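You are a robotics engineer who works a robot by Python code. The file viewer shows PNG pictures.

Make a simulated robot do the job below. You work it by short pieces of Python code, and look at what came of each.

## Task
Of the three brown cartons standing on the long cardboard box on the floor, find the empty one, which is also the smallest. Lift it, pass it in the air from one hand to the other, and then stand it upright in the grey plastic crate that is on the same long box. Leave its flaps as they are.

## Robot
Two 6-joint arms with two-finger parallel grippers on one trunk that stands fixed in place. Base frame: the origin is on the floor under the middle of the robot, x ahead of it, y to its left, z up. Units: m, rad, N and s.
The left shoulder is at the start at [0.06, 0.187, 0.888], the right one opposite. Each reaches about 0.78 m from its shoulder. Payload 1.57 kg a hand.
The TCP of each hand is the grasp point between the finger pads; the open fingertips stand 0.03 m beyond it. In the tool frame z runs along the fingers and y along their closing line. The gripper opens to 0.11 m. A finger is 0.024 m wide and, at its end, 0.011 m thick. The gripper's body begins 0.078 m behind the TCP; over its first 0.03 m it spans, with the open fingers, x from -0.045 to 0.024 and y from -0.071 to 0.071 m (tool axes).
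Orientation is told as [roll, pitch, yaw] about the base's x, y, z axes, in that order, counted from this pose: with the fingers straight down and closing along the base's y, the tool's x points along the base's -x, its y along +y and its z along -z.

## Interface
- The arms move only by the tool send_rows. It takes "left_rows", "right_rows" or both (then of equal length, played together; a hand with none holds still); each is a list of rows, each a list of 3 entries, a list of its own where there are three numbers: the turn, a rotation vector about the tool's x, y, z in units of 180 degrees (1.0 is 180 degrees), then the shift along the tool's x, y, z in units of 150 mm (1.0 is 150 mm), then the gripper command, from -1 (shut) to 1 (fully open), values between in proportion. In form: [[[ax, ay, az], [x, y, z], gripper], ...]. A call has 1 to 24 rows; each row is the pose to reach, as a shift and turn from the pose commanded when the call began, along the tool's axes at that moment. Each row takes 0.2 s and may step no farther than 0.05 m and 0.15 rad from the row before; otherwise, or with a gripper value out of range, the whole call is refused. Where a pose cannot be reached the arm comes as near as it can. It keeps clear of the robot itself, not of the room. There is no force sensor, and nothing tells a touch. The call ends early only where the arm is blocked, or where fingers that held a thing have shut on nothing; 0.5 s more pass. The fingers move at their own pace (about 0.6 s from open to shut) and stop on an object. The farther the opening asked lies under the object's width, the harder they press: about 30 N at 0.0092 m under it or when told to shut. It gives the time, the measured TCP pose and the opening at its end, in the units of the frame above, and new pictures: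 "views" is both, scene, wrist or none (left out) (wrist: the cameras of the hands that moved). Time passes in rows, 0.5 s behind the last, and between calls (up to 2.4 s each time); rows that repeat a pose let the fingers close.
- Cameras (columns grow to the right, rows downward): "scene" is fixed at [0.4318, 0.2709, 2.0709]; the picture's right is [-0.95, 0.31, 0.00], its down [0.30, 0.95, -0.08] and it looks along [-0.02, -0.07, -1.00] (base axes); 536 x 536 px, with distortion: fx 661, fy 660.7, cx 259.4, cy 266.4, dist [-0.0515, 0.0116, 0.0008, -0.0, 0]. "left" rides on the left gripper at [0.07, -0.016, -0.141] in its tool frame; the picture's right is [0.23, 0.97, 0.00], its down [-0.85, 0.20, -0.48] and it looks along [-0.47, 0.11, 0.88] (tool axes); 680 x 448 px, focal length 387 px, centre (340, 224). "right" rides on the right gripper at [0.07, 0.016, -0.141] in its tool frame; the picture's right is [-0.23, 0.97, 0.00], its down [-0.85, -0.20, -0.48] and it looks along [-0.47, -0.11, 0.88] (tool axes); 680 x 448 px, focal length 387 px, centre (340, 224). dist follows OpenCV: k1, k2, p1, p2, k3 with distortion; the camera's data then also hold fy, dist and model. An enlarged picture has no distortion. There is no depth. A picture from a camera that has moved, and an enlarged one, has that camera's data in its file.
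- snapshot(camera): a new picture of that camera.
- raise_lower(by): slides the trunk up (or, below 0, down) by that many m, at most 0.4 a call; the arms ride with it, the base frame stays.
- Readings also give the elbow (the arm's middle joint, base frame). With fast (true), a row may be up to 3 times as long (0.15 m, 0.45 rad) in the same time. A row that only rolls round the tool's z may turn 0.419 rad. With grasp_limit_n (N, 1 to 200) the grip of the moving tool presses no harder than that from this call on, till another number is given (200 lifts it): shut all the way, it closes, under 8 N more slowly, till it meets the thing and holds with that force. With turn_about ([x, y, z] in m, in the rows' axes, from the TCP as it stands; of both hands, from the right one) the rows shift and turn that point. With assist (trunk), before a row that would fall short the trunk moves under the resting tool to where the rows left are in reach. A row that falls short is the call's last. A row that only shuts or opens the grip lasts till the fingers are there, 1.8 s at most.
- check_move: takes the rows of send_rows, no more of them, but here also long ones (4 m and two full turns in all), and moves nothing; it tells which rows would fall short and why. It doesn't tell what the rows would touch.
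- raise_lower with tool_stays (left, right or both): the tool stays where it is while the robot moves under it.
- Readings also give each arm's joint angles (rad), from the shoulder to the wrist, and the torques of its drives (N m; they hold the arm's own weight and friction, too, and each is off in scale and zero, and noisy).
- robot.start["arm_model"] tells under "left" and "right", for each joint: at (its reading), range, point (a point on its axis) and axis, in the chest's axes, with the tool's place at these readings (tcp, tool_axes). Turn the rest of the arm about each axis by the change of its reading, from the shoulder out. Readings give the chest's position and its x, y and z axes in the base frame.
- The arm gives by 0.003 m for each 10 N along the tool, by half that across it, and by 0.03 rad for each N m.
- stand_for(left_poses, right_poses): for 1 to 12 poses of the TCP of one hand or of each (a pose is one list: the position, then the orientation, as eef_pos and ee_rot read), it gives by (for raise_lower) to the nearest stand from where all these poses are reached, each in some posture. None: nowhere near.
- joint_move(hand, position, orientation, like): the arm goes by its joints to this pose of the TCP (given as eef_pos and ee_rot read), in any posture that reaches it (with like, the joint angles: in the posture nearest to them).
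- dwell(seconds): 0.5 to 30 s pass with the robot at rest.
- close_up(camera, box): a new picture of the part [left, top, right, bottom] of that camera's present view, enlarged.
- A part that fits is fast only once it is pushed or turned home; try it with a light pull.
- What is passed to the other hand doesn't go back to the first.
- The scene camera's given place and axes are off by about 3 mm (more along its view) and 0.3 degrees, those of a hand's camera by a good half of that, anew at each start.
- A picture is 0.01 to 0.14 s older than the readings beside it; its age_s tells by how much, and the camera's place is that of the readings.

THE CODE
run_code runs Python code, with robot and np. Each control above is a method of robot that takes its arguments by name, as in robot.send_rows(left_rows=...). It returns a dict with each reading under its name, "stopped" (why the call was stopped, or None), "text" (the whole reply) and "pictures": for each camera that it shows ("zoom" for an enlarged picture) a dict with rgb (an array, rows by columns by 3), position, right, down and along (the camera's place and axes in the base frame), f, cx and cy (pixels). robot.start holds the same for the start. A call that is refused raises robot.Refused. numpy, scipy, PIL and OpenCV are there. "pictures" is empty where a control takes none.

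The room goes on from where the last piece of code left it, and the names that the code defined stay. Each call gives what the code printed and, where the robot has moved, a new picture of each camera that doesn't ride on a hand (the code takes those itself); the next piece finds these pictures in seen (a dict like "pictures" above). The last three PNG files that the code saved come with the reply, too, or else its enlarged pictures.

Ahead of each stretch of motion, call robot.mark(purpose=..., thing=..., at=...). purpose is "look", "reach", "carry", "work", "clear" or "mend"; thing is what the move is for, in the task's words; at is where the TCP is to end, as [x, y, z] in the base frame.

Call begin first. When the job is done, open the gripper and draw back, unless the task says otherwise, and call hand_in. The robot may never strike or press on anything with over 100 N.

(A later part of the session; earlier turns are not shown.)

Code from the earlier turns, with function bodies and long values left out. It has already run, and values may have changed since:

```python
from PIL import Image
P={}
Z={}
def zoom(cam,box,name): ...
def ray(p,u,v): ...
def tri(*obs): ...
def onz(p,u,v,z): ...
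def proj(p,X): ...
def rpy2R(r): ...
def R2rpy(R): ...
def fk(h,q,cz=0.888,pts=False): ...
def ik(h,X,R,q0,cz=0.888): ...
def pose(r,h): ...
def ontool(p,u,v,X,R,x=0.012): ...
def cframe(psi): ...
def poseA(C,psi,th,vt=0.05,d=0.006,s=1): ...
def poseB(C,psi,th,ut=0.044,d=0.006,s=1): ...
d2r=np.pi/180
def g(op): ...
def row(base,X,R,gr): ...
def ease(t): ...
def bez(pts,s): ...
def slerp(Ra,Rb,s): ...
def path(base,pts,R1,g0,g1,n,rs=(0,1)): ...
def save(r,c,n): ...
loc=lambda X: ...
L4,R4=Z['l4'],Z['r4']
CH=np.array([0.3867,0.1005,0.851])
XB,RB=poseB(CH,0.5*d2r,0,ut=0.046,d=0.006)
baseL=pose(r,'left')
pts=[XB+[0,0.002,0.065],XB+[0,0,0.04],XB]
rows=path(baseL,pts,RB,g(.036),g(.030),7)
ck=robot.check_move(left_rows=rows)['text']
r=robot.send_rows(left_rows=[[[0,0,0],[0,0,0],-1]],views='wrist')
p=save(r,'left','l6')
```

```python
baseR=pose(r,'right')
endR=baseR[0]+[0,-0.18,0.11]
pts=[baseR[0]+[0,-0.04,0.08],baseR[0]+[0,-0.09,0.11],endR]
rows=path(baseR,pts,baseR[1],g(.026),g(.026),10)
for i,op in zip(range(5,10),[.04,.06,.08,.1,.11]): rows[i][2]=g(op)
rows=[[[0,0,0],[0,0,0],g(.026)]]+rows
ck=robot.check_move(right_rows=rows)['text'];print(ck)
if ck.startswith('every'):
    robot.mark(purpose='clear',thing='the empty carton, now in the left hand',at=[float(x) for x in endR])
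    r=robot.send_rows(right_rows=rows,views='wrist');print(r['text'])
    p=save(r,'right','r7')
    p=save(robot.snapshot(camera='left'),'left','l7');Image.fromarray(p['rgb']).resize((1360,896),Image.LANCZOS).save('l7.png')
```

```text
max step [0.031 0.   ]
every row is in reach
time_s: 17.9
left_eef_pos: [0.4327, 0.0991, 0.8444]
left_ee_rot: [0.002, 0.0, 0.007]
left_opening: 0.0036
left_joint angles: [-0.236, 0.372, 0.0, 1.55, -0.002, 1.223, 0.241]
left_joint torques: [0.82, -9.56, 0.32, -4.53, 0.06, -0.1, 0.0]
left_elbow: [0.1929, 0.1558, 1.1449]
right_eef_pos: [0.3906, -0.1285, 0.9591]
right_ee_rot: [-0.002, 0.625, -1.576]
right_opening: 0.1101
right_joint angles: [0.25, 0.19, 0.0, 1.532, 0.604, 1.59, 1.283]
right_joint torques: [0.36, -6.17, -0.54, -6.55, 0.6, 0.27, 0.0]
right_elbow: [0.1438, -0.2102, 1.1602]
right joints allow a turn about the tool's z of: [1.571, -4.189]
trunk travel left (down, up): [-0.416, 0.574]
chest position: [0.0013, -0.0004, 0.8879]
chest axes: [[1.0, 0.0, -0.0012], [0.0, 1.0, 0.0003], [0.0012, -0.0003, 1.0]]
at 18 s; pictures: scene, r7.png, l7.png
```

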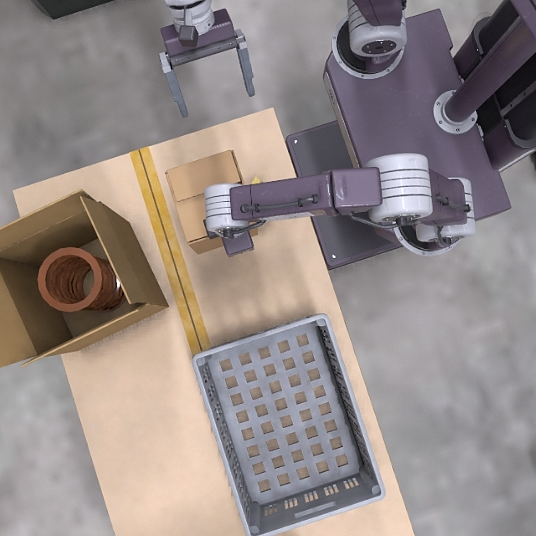

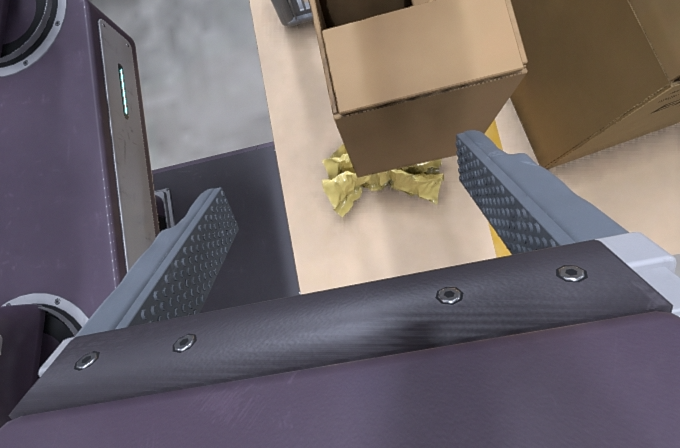

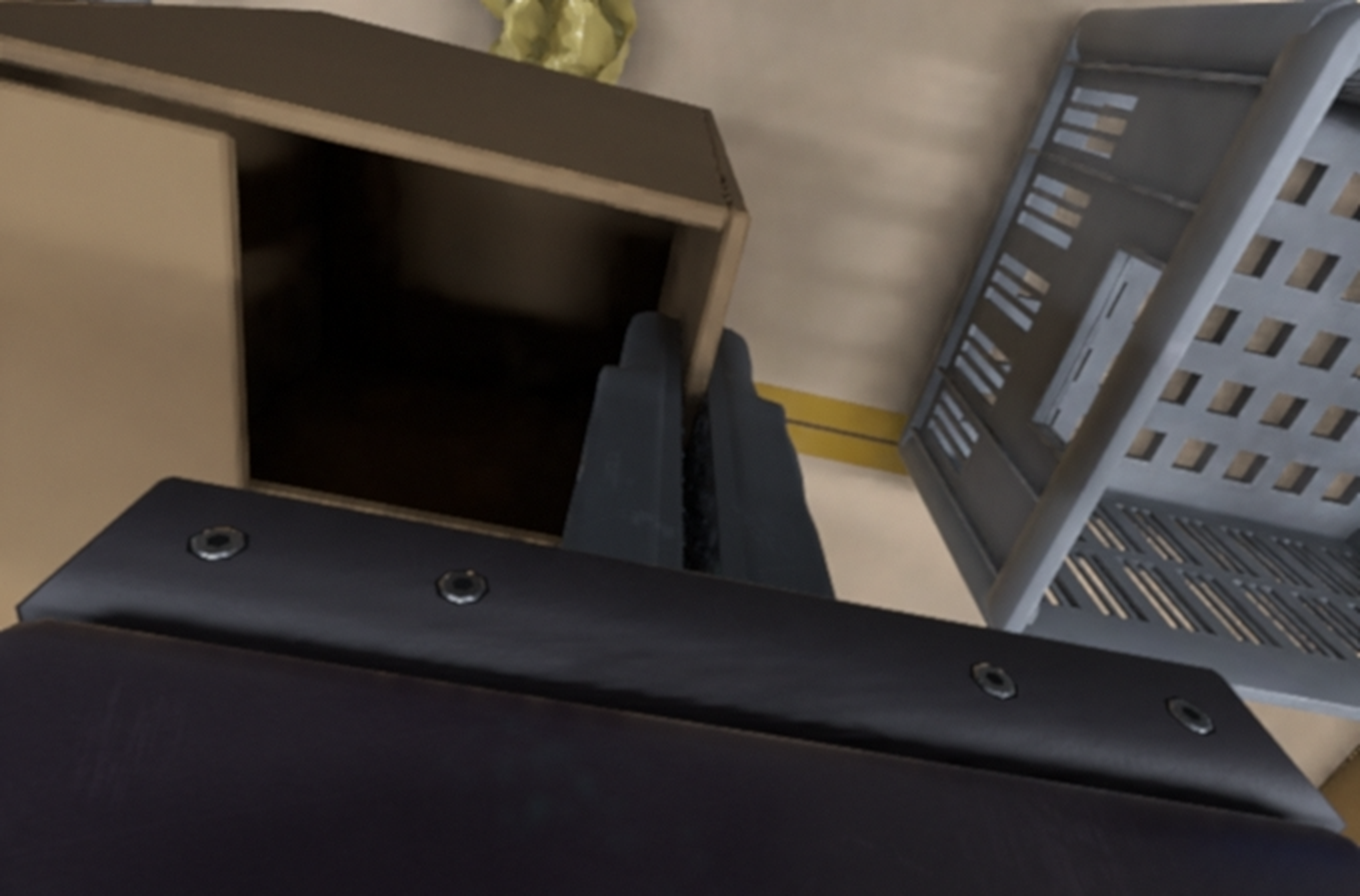

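```python
p=zoom('right',[310,0,550,200],'r7z')
print('bottom',tri((Z['r7'],357,176),(Z['l7'],322/2,12/2)))
print('rim',tri((Z['l4'],1212/2,8/2),(P['left'],328,2)))
cc=(onz(Z['zc4'],111,143,.478)+onz(Z['zc4'],395,372,.478))/2;print('crate centre (scene)',cc)
baseL=pose(r,'left')
XP=np.array([0.426,0.574,0.656]);RP=rpy2R([0,0,0])
from scipy.interpolate import CubicSpline
# dense path: two joined Bezier arcs, then a straight descent
A=[baseL[0],baseL[0]+[0,0.06,0.05],np.array([0.43,0.24,0.922]),np.array([0.429,0.40,0.922])]
B=[A[-1],np.array([0.427,0.53,0.922]),np.array([XP[0],XP[1],0.91]),np.array([XP[0],XP[1],0.80])]
above=XP+[0,0,0.02]
D=np.array([bez(A,s) for s in np.linspace(0,1,100)]+[bez(B,s) for s in np.linspace(0,1,100)[1:]]+[bez([B[-1],above],s) for s in np.linspace(0,1,50)[1:]])
L=np.r_[0,np.cumsum(np.linalg.norm(np.diff(D,axis=0),axis=1))]
n=24;vel=np.minimum(1,np.minimum((np.arange(n)+.6)/4,(n-np.arange(n)-.3)/7));ss=np.cumsum(vel)/vel.sum()*L[-1]
W=np.array([[np.interp(s,L,D[:,k]) for k in range(3)] for s in ss])
print(W.round(3),np.diff(ss).max())
rowsC=[row(baseL,X,slerp(baseL[1],RP,(i+1)/n),-1) for i,X in enumerate(W)]
print(robot.check_move(left_rows=rowsC)['text'])
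```

```text
r7z (448, 680, 3) {'position': array([ 0.4074, -0.154 ,  1.1143]), 'right': array([ 0.9732, -0.1861, -0.1352]), 'down': array([-0.2017, -0.9729, -0.1129]), 'along': array([-0.1105,  0.1371, -0.9844]), 'f': 866.7, 'cx': 138.4, 'cy': 501.8, 'age_s': 0.045}
bottom (array([ 0.3875, -0.0414,  0.6736]), [0.0006, 0.0006])
rim (array([0.3119, 0.3301, 0.6656]), [0.0044, 0.0044])
crate centre (scene) [0.4474  0.50515 0.478  ]
[[0.433 0.103 0.848]
 [0.433 0.115 0.857]
 [0.432 0.135 0.87 ]
 [0.432 0.165 0.885]
 [0.431 0.199 0.898]
 [0.431 0.235 0.908]
 [0.43  0.271 0.914]
 [0.43  0.308 0.918]
 [0.429 0.345 0.921]
 [0.429 0.382 0.922]
 [0.429 0.419 0.922]
 [0.428 0.456 0.921]
 [0.428 0.492 0.917]
 [0.427 0.528 0.907]
 [0.426 0.556 0.883]
 [0.426 0.57  0.849]
 [0.426 0.574 0.813]
 [0.426 0.574 0.777]
 [0.426 0.574 0.747]
 [0.426 0.574 0.722]
 [0.426 0.574 0.703]
 [0.426 0.574 0.689]
 [0.426 0.574 0.68 ]
 [0.426 0.574 0.676]] 0.03693919863635692
left hand would fall short: row 13, 14, 15, 16, 17, 18 (row 13: joint 5 at its end (1 is at the shoulder); short by 0.018 m and 0.0 rad; another posture of the arm reaches the last pose; with assist the robot looks for a place from which the rows are in reach)
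at 18 s; pictures: scene, r7z.png
```

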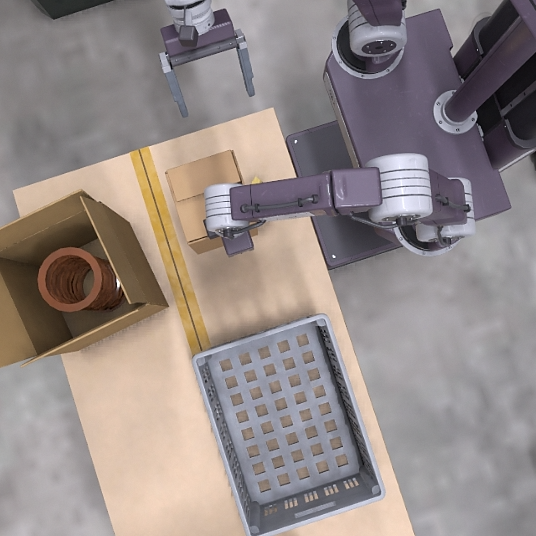

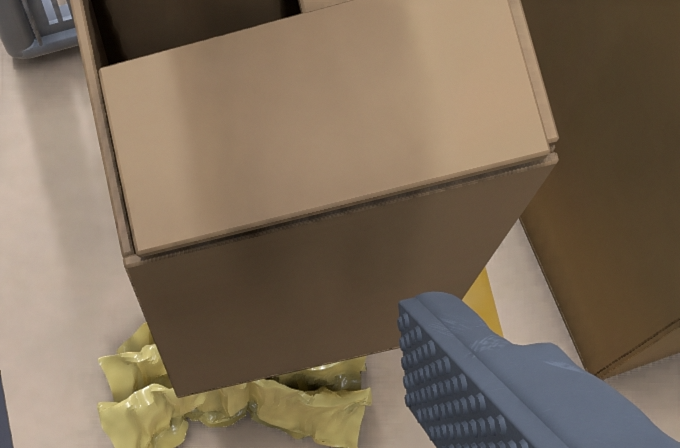

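```python
def zat(p,u,v,xy):
    o,d=ray(p,u,v);t=(np.array(xy)-o[:2])@d[:2]/(d[:2]@d[:2]);return (o+t*d).round(4)
print(zat(Z['zr'],571,242,[.5632,-.0672]),zat(Z['zr'],361,97,[.5632,-.0672]))
for z in [.664,.668,.672,.676]:
    a=onz(Z['l7'],322/2,12/2,z);b=onz(Z['l7'],709/2,109/2,z);print(z,a,b,np.linalg.norm(a-b).round(4))
print('near wall len',np.linalg.norm(onz(Z['z1'],313,312,.652)-onz(Z['z2'],309,95,.652)))
print('top corners',onz(Z['r7z'],124,264,.851),onz(Z['r7z'],557,160,.851))
# rim height: far rim's outer edge, seen from two left-camera places and the scene
for z in [.66,.67,.68,.69,.70]:
    print(z,onz(Z['l4'],1200/2,604/2,z),onz(Z['l7'],1300/2,708/2,z),onz(Z['zc4'],83,250,z),'| low-y edge',onz(Z['l4'],1058/2,310/2,z),onz(Z['l7'],1170/2,380/2,z))
XP=np.array([0.408,0.522,0.656])
A=[baseL[0],baseL[0]+[0,0.06,0.05],np.array([0.42,0.22,0.916]),np.array([0.412,0.37,0.916])]
B=[A[-1],np.array([0.406,0.49,0.916]),np.array([XP[0],XP[1],0.905]),np.array([XP[0],XP[1],0.80])]
above=XP+[0,0,0.018]
D=np.array([bez(A,s) for s in np.linspace(0,1,100)]+[bez(B,s) for s in np.linspace(0,1,100)[1:]]+[bez([B[-1],above],s) for s in np.linspace(0,1,50)[1:]])
L=np.r_[0,np.cumsum(np.linalg.norm(np.diff(D,axis=0),axis=1))]
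ss=np.cumsum(vel)/vel.sum()*L[-1]
W=np.array([[np.interp(s,L,D[:,k]) for k in range(3)] for s in ss])
q=r['left_joint angles']
for X in W[5:19]:
    q,e=ik('left',X,RP,q);print(X.round(3),q.round(2),round(e,4))
rowsC=[row(baseL,X,slerp(baseL[1],RP,(i+1)/n),-1) for i,X in enumerate(W)]
print(robot.check_move(left_rows=rowsC)['text'])
```

```text
[ 0.563  -0.067   0.6519] [ 0.5625 -0.0665  0.468 ]
0.664 [ 0.3877 -0.0453  0.664 ] [0.3866 0.099  0.664 ] 0.1443
0.668 [ 0.3874 -0.0437  0.668 ] [0.3863 0.0988 0.668 ] 0.1425
0.672 [ 0.3871 -0.0422  0.672 ] [0.386  0.0986 0.672 ] 0.1408
0.676 [ 0.3868 -0.0406  0.676 ] [0.3857 0.0984 0.676 ] 0.139
near wall len 0.14419375853344
top corners [ 0.3877 -0.0413  0.851 ] [ 0.5224 -0.0411  0.851 ]
0.66 [0.6154 0.514  0.66  ] [0.6195 0.5166 0.66  ] [0.5973 0.4229 0.66  ] | low-y edge [0.4517 0.3298 0.66  ] [0.4486 0.3328 0.66  ]
0.67 [0.6092 0.5036 0.67  ] [0.6117 0.5032 0.67  ] [0.5961 0.4219 0.67  ] | low-y edge [0.4496 0.3241 0.67  ] [0.4459 0.325  0.67  ]
0.68 [0.603  0.4933 0.68  ] [0.6038 0.4899 0.68  ] [0.5949 0.4208 0.68  ] | low-y edge [0.4475 0.3184 0.68  ] [0.4433 0.3173 0.68  ]
0.69 [0.5968 0.4829 0.69  ] [0.5959 0.4765 0.69  ] [0.5938 0.4197 0.69  ] | low-y edge [0.4454 0.3126 0.69  ] [0.4407 0.3096 0.69  ]
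0.7 [0.5905 0.4725 0.7   ] [0.588  0.4632 0.7   ] [0.5926 0.4186 0.7   ] | low-y edge [0.4433 0.3069 0.7   ] [0.4381 0.3019 0.7   ]
[0.423 0.224 0.905] [ 0.1   0.29  0.    1.44  0.    1.42 -0.1 ] 0.0
[0.42  0.258 0.91 ] [ 0.19  0.29  0.    1.41 -0.    1.44 -0.19] 0.0
[0.417 0.292 0.913] [ 0.28  0.31  0.    1.37 -0.    1.46 -0.28] 0.0
[0.415 0.326 0.915] [ 0.37  0.35  0.    1.31 -0.    1.49 -0.37] 0.0
[0.413 0.36  0.916] [ 0.45  0.39  0.    1.23 -0.    1.52 -0.45] 0.0
[0.411 0.394 0.916] [ 0.53  0.46  0.    1.13 -0.    1.55 -0.53] 0.0
[0.409 0.428 0.914] [ 0.6   0.54  0.    1.   -0.    1.6  -0.6 ] 0.0
[0.408 0.462 0.909] [ 0.67  0.64  0.    0.85 -0.    1.65 -0.67] 0.0
[0.408 0.493 0.896] [ 0.72  0.75  0.    0.71 -0.    1.69 -0.72] 0.0
[0.408 0.513 0.868] [ 0.75  0.8   0.    0.71 -0.    1.63 -0.75] 0.0
[0.408 0.52  0.835] [ 0.76  0.81  0.    0.83 -0.    1.5  -0.76] 0.0
[0.408 0.522 0.801] [ 0.76  0.81  0.    0.96 -0.    1.37 -0.76] 0.0
[0.408 0.522 0.768] [ 0.76  0.83  0.    1.05 -0.    1.26 -0.76] 0.0
[0.408 0.522 0.74 ] [ 0.76  0.86  0.    1.1  -0.    1.18 -0.76] 0.0
every row is in reach
at 18 s; pictures: scene
```

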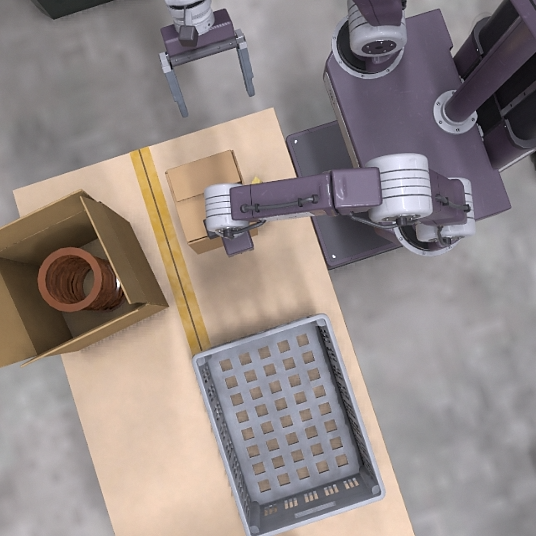

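```python
robot.mark(purpose='carry',thing='the empty carton into the grey plastic crate',at=[float(x) for x in XP])
r=robot.send_rows(left_rows=rowsC,views='wrist');print(r['text'])
p=save(r,'left','l8');Image.fromarray(p['rgb']).resize((1360,896),Image.LANCZOS).save('l8.png')
```

```text
time_s: 23.8
left_eef_pos: [0.409, 0.5205, 0.6717]
left_ee_rot: [-0.006, 0.002, -0.003]
left_opening: 0.0036
left_joint angles: [0.764, 0.963, 0.0, 1.176, 0.005, 1.005, -0.77]
left_joint torques: [0.65, -14.6, 0.5, -3.94, 0.0, 0.01, 0.04]
left_elbow: [0.2407, 0.3619, 1.022]
right_eef_pos: [0.3902, -0.1276, 0.9597]
right_ee_rot: [-0.003, 0.625, -1.575]
right_opening: 0.1101
right_joint angles: [0.25, 0.188, 0.0, 1.534, 0.604, 1.588, 1.283]
right_joint torques: [0.75, -5.86, -0.54, -6.17, 0.65, 0.27, -0.04]
right_elbow: [0.1438, -0.2102, 1.1602]
left joints allow a turn about the tool's z of: [2.094, -3.665]
trunk travel left (down, up): [-0.416, 0.574]
chest position: [0.0008, -0.0004, 0.8884]
chest axes: [[1.0, 0.0, -0.0013], [0.0, 1.0, -0.001], [0.0013, 0.001, 1.0]]
at 24 s; pictures: scene, l8.png
```

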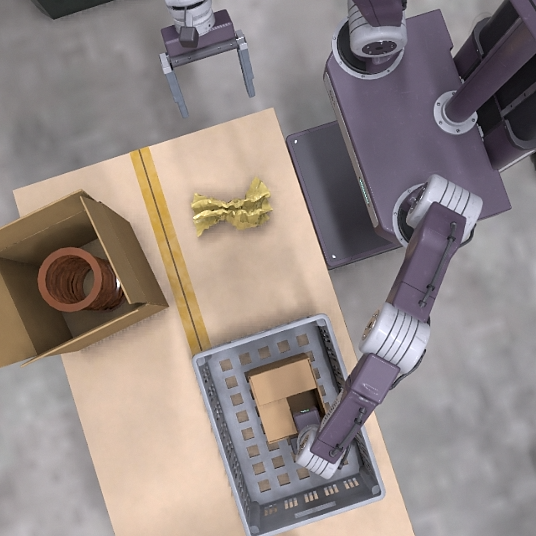

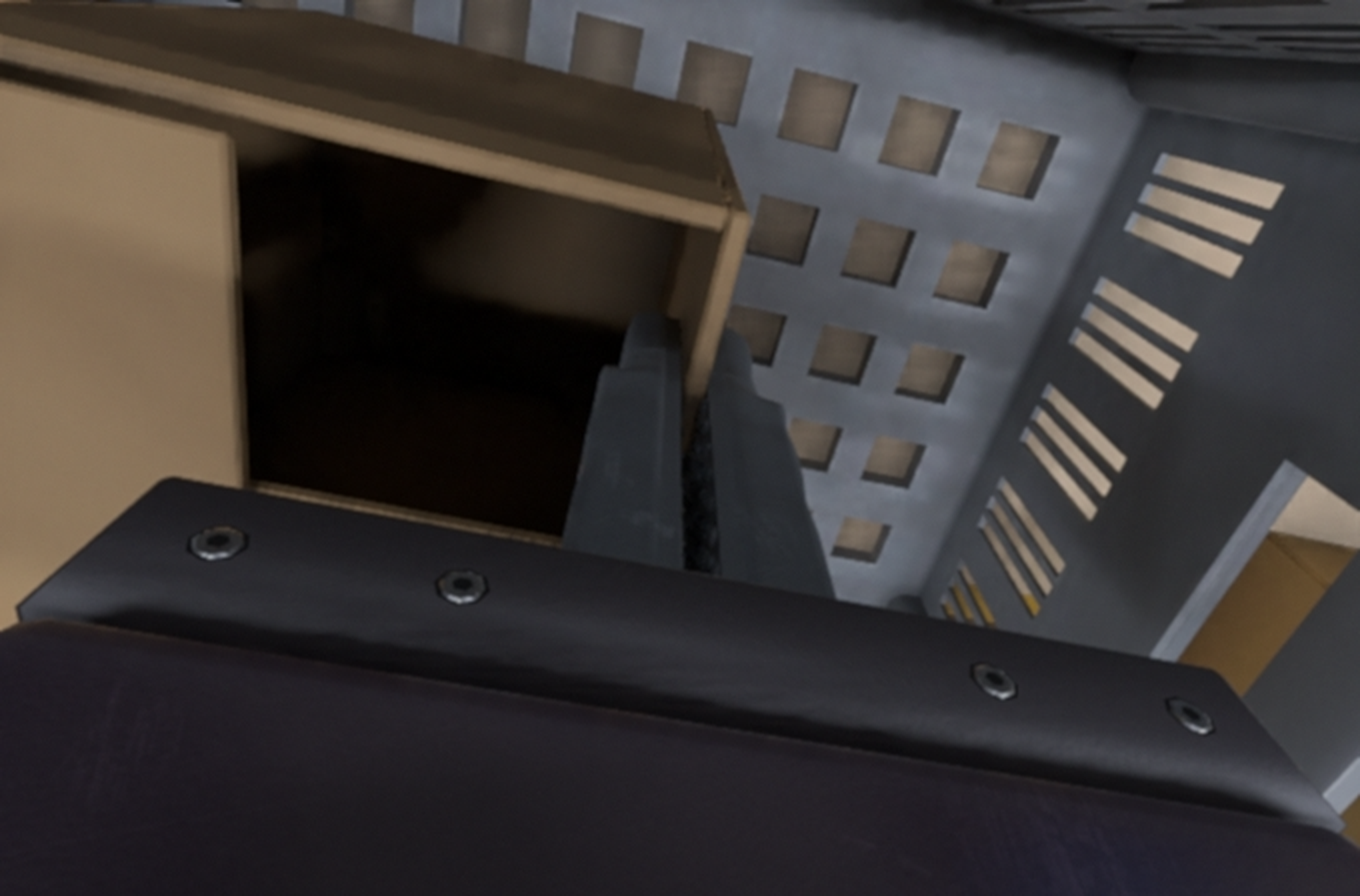

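```python
T=[tri((Z['l8'],a[0]/2,a[1]/2),(Z['zl2'],*b)) for a,b in [((1060,136),(587,76)),((1032,199),(552,136)),((925,447),(410,369)),((906,488),(385,412))]]
print(T)
zf=np.mean([t[0][2] for t in T]);print(zf)
if abs(zf-.478)<.004:
    baseL=pose(r,'left')
    XP=np.array([baseL[0][0],baseL[0][1],(zf+.478)/2+0.177-0.0005])
    rows=path(baseL,[XP],RP,-1,-1,4)
    r=robot.send_rows(left_rows=rows,views='wrist');print(XP,r['text'])
    p=save(r,'left','l9');Image.fromarray(p['rgb']).resize((1360,896),Image.LANCZOS).save('l9.png')
```

```text
[(array([0.343 , 0.6607, 0.4835]), [0.0002, 0.0002]), (array([0.3681, 0.6592, 0.486 ]), [0.0002, 0.0002]), (array([0.4862, 0.6598, 0.4845]), [0.0005, 0.0005]), (array([0.5098, 0.6585, 0.4864]), [0.0001, 0.0001])]
0.4851
at 24 s; pictures: none, as the robot has not moved
```

```python
p=zoom('left',[270,0,560,290],'l8z');Image.fromarray(p['rgb']).resize((1360,896),Image.LANCZOS).save('l8z.png')
M2=[((1060,136),(466,304)),((1032,199),(423,318)),((998,122),(453,260)),((977,186),(410,274)),((925,447),(228,382)),((906,488),(186,395)),((891,526),(149,407)),((873,562),(107,421)),((643,28),(396,92)),((578,13),(383,48)),((753,57),(420,162))]
for z in [0.47,0.475,0.478,0.481,0.485,0.49]:
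    Dd=np.array([onz(Z['l8'],a[0]/2,a[1]/2,z)-onz(Z['zc3'],*b,z) for a,b in M2])
    print(z,Dd.mean(0).round(4),Dd.std(0).round(5))
print({k:v for k,v in Z['l8'].items() if k!='rgb'})
```

```text
l8z (448, 680, 3) {'position': array([0.3399, 0.5074, 0.8134]), 'right': array([-0.2226,  0.9749, -0.0063]), 'down': array([0.8566, 0.1987, 0.476 ]), 'along': array([ 0.4654,  0.1006, -0.8793]), 'f': 597.7, 'cx': 224.1, 'cy': 346.0, 'age_s': 0.032}
0.47 [ 0.0082 -0.0171  0.    ] [0.00185 0.02061 0.     ]
0.475 [ 0.0071 -0.0175  0.    ] [0.001   0.01969 0.     ]
0.478 [ 0.0063 -0.0178  0.    ] [0.00072 0.01919 0.     ]
0.481 [ 0.0056 -0.0181  0.    ] [0.00091 0.01865 0.     ]
0.485 [ 0.0047 -0.0184  0.    ] [0.00156 0.01795 0.     ]
0.49 [ 0.0035 -0.0189  0.    ] [0.0025  0.01704 0.     ]
{'position': array([0.3399, 0.5074, 0.8134]), 'right': array([-0.2226,  0.9749, -0.0063]), 'down': array([0.8566, 0.1987, 0.476 ]), 'along': array([ 0.4654,  0.1006, -0.8793]), 'f': 386.9, 'cx': 340.0, 'cy': 224.0, 'age_s': 0.032}
at 24 s; pictures: l8z.png
```

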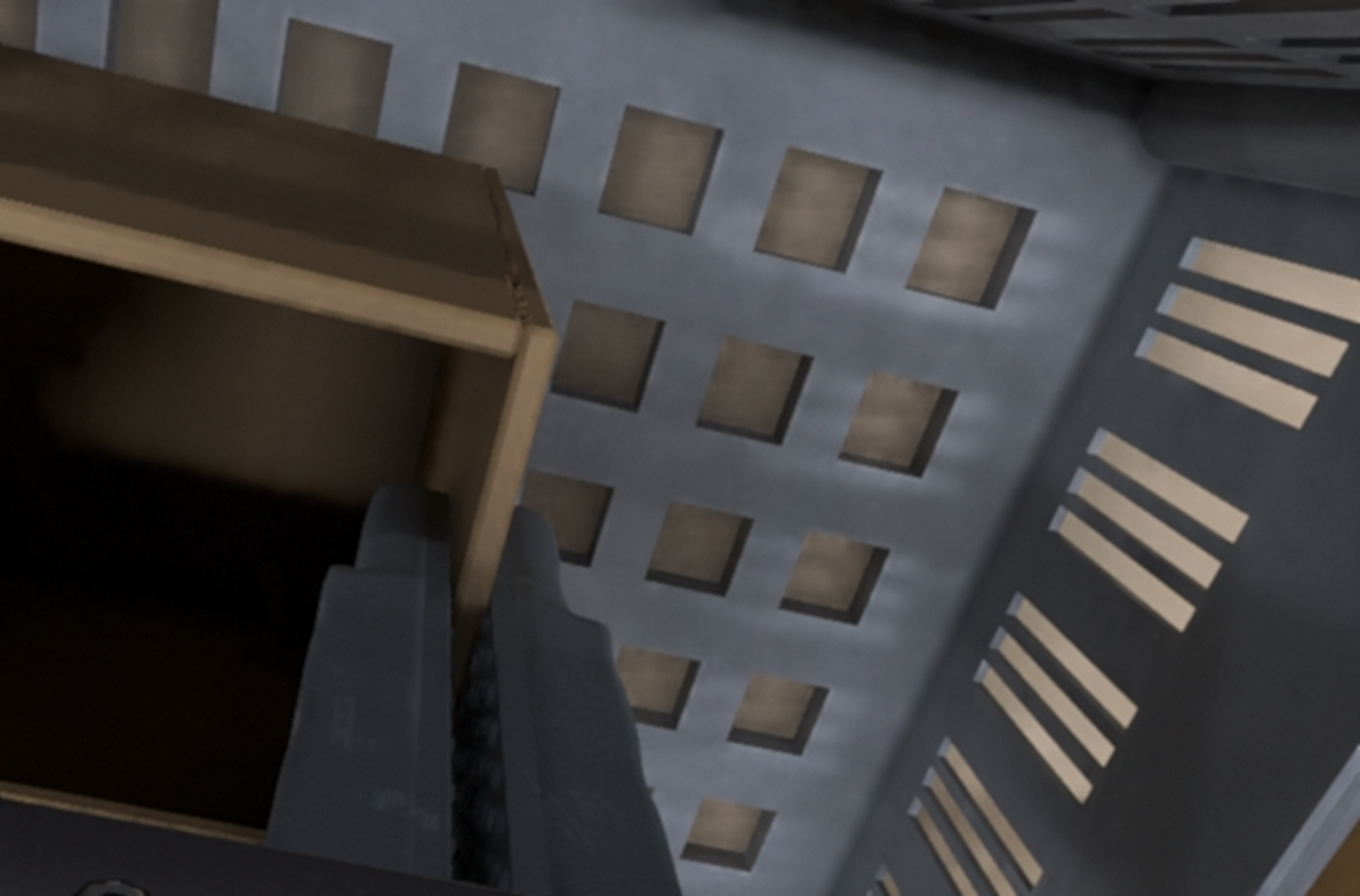

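```python
M3=M2[:8]+[((753,57),(396,92)),((688,41),(383,48)),((858,84),(420,162))]
res=[]
for z in np.arange(.470,.490,.001):
    Dd=np.array([onz(Z['l8'],a[0]/2,a[1]/2,z)-onz(Z['zc3'],*b,z) for a,b in M3]);res.append((np.linalg.norm(Dd.std(0)),z))
zf=min(res)[1];print(min(res))
if abs(zf-.478)<.004:
    baseL=pose(r,'left')
    XP=np.array([baseL[0][0],baseL[0][1],zf+0.177-0.0005])
    rows=path(baseL,[XP],RP,-1,-1,4)
    r=robot.send_rows(left_rows=rows,views='wrist');print(XP,r['text'])
    p=save(r,'left','l9');Image.fromarray(p['rgb']).resize((1360,896),Image.LANCZOS).save('l9.png')
```

```text
(np.float64(0.0009098178911415856), np.float64(0.478))
max step [0.006 0.002]
[0.409  0.5205 0.6545] time_s: 24.9
left_eef_pos: [0.4099, 0.5212, 0.6584]
left_ee_rot: [-0.002, 0.0, -0.005]
left_opening: 0.0036
left_joint angles: [0.763, 0.988, 0.0, 1.19, 0.002, 0.963, -0.768]
left_joint torques: [0.37, -13.63, 0.66, -3.19, 0.0, -0.25, -0.03]
left_elbow: [0.2462, 0.3658, 1.0159]
right_eef_pos: [0.39, -0.1279, 0.9598]
right_ee_rot: [-0.001, 0.625, -1.573]
right_opening: 0.1101
right_joint angles: [0.25, 0.19, 0.0, 1.534, 0.604, 1.588, 1.281]
right_joint torques: [0.55, -5.37, -0.51, -6.66, 0.63, 0.2, -0.02]
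right_elbow: [0.1438, -0.2102, 1.1602]
left joints allow a turn about the tool's z of: [2.269, -3.665]
trunk travel left (down, up): [-0.416, 0.574]
chest position: [0.0005, -0.0006, 0.8886]
chest axes: [[1.0, 0.0, -0.0009], [0.0, 1.0, -0.0007], [0.0009, 0.0007, 1.0]]
at 25 s; pictures: scene, l9.png
```

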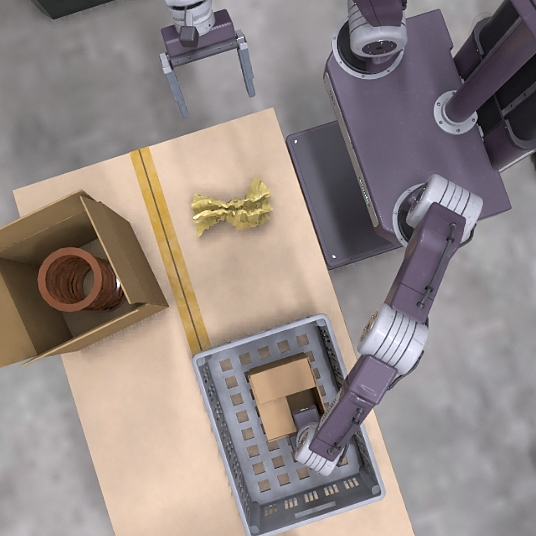

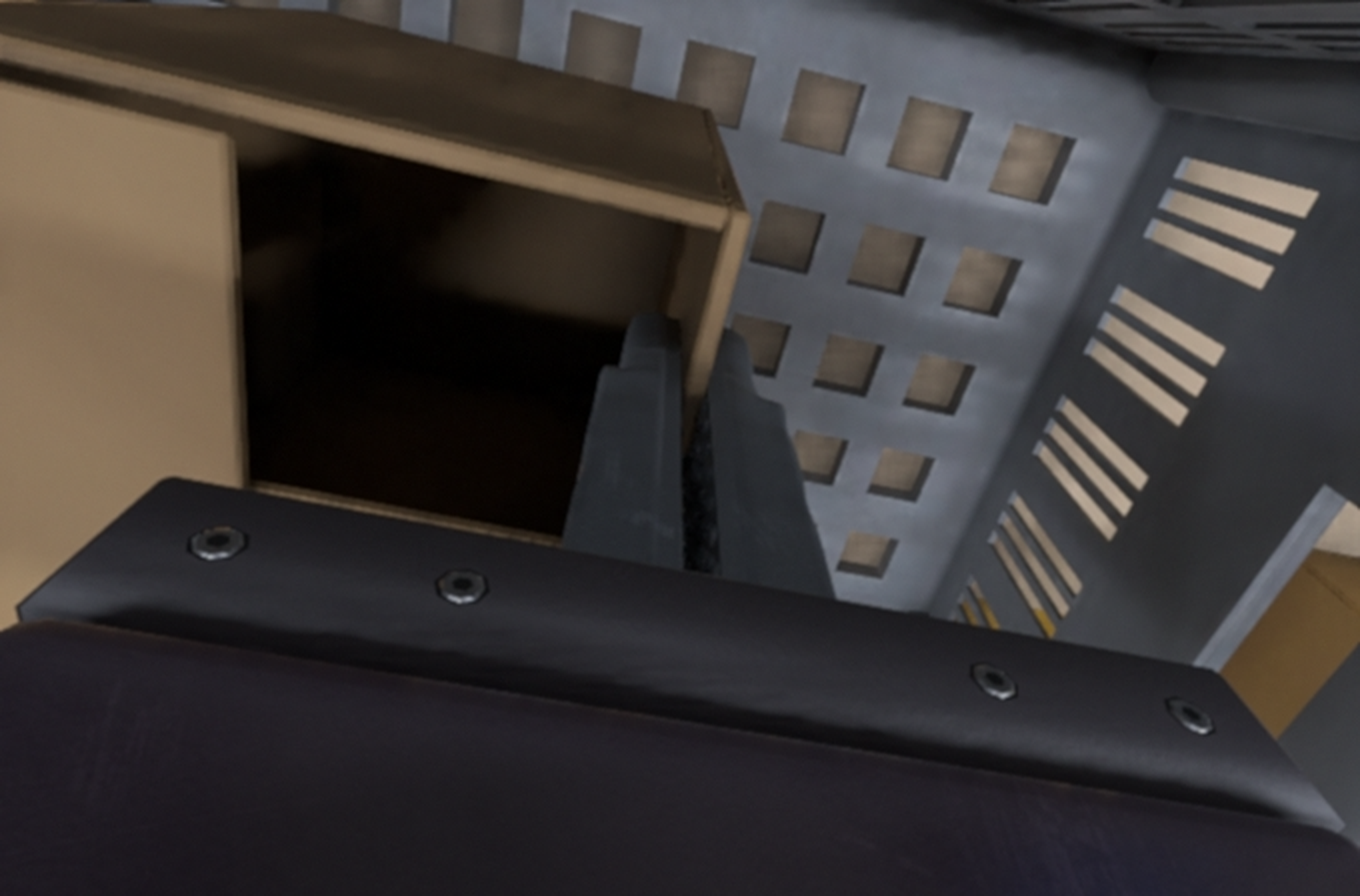

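```python
baseL=pose(r,'left')
endL=np.array([0.345,0.50,0.84])
pts=[baseL[0]+[0,0,0.10],baseL[0]+[0,0,0.165],endL]
rows=path(baseL,pts,baseL[1],g(.04),g(.04),10)
for i,op in zip(range(4,10),[.05,.065,.08,.095,.11,.11]): rows[i][2]=g(op)
rows=[[[0,0,0],[0,0,0],g(.04)]]+rows
ck=robot.check_move(left_rows=rows)['text'];print(ck)
if ck.startswith('every'):
    robot.mark(purpose='clear',thing='the empty carton in the grey plastic crate',at=[float(x) for x in endL])
    r=robot.send_rows(left_rows=rows,views='both');print(r['text'])
    p=save(r,'left','l10')
    zoom('scene',[200,320,360,480],'zend')
    a=P['scene']['rgb'].astype(float);b=r['pictures']['scene']['rgb'].astype(float)
    Image.fromarray(np.clip(abs(a-b)*3,0,255).astype(np.uint8)).save('diff.png')
```

```text
max step [0.033 0.   ]
every row is in reach
time_s: 28.5
left_eef_pos: [0.3432, 0.4993, 0.837]
left_ee_rot: [0.008, -0.006, -0.004]
left_opening: 0.1095
left_joint angles: [0.833, 0.506, 0.0, 1.358, 0.0, 1.269, -0.836]
left_joint torques: [0.78, -9.5, 0.17, -4.69, -0.16, -0.03, 0.01]
left_elbow: [0.1701, 0.3117, 1.1241]
right_eef_pos: [0.3899, -0.128, 0.9598]
right_ee_rot: [-0.001, 0.625, -1.573]
right_opening: 0.1101
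right_joint angles: [0.248, 0.19, 0.0, 1.532, 0.604, 1.588, 1.283]
right_joint torques: [0.83, -6.15, -0.58, -5.97, 0.66, 0.25, -0.05]
right_elbow: [0.1438, -0.2102, 1.1602]
left joints allow a turn about the tool's z of: [2.094, -3.84]
trunk travel left (down, up): [-0.416, 0.574]
chest position: [0.0004, -0.0007, 0.8884]
chest axes: [[1.0, 0.0, -0.0007], [0.0, 1.0, -0.0006], [0.0007, 0.0006, 1.0]]
zend (536, 536, 3) {'position': array([0.4318, 0.2709, 2.0709]), 'right': array([-0.9522,  0.3055,  0.    ]), 'down': array([ 0.3046,  0.9495, -0.0753]), 'along': array([-0.023 , -0.0717, -0.9972]), 'f': 2196.6, 'cx': 199.0, 'cy': -178.4, 'age_s': 0.076}
at 28 s; pictures: scene, l10.png, zend.png, diff.png
```

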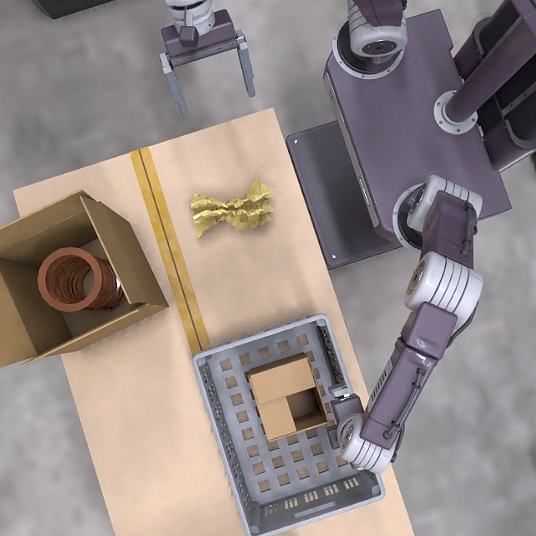

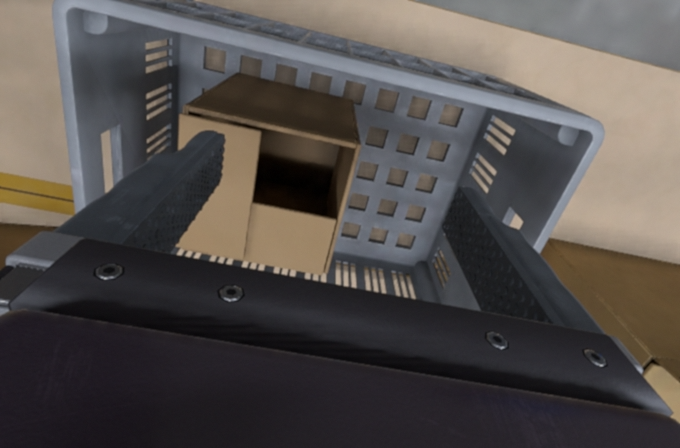

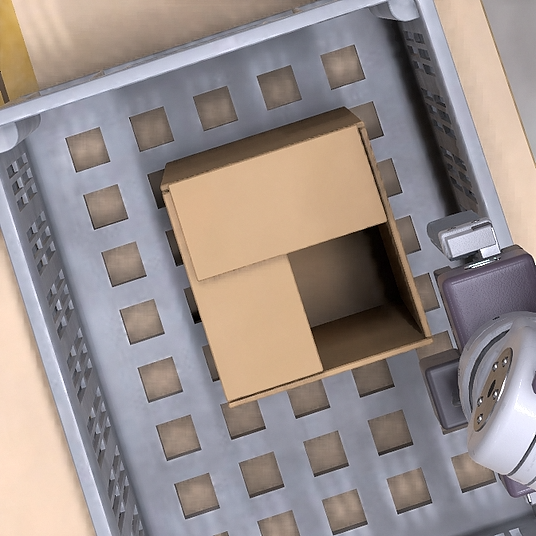

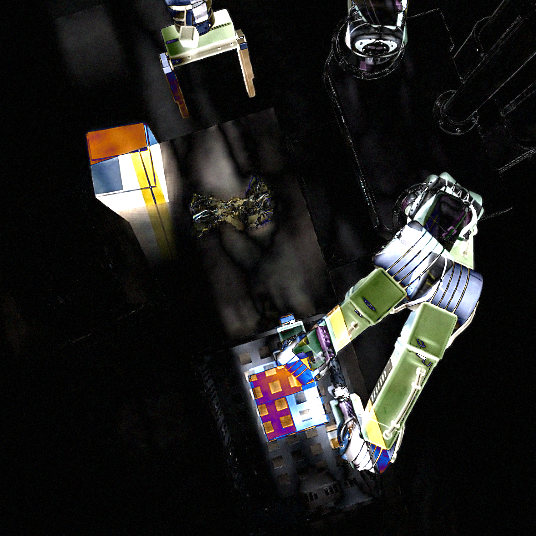

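```python
p=zoom('scene',[180,160,290,250],'zp2')
Image.fromarray(np.hstack([Z['zp']['rgb'],p['rgb']])).save('zp2.png')
a=onz(Z['l10'],549,239,.468);b=onz(Z['l10'],679,265,.468);print(a,b,np.linalg.norm(a-b))
print([onz(Z['zend'],u,v,.663) for u,v in [(161,187),(364,122),(432,341),(230,407)]])
```

```text
zp2 (536, 536, 3) {'position': array([0.4318, 0.2709, 2.0709]), 'right': array([-0.9522,  0.3055,  0.    ]), 'down': array([ 0.3046,  0.9495, -0.0753]), 'along': array([-0.023 , -0.0717, -0.9972]), 'f': 3213.8, 'cx': 386.9, 'cy': 567.2, 'age_s': 0.076}
[0.5035 0.8689 0.468 ] [0.5025 1.0975 0.468 ] 0.22860218721613307
[array([0.4933, 0.3838, 0.663 ]), array([0.3579, 0.3842, 0.663 ]), array([0.3597, 0.5278, 0.663 ]), array([0.4937, 0.5278, 0.663 ])]
at 28 s; pictures: zp2.png
```

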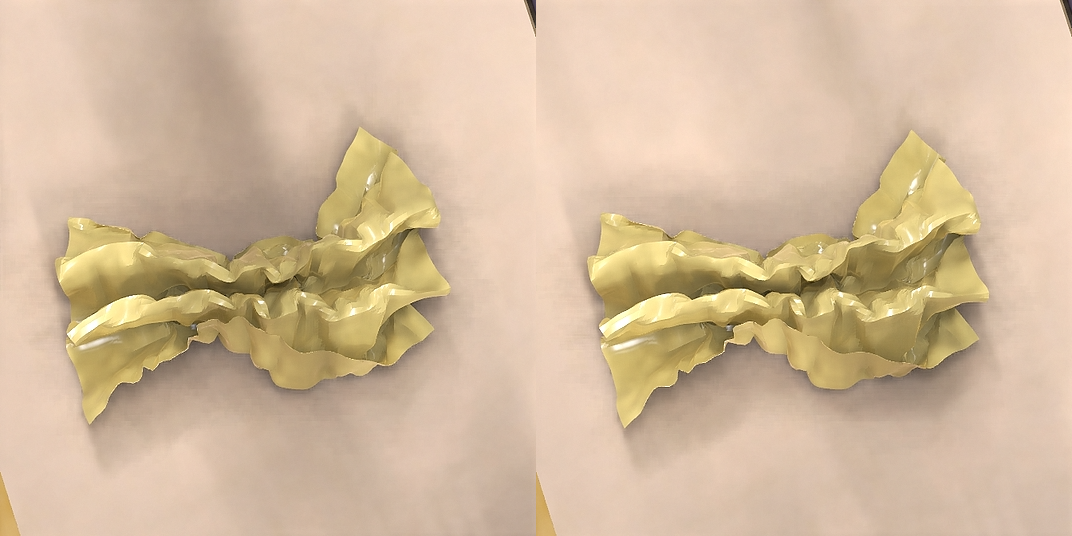

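Request:
hand_in()

```text
Handed in.
```

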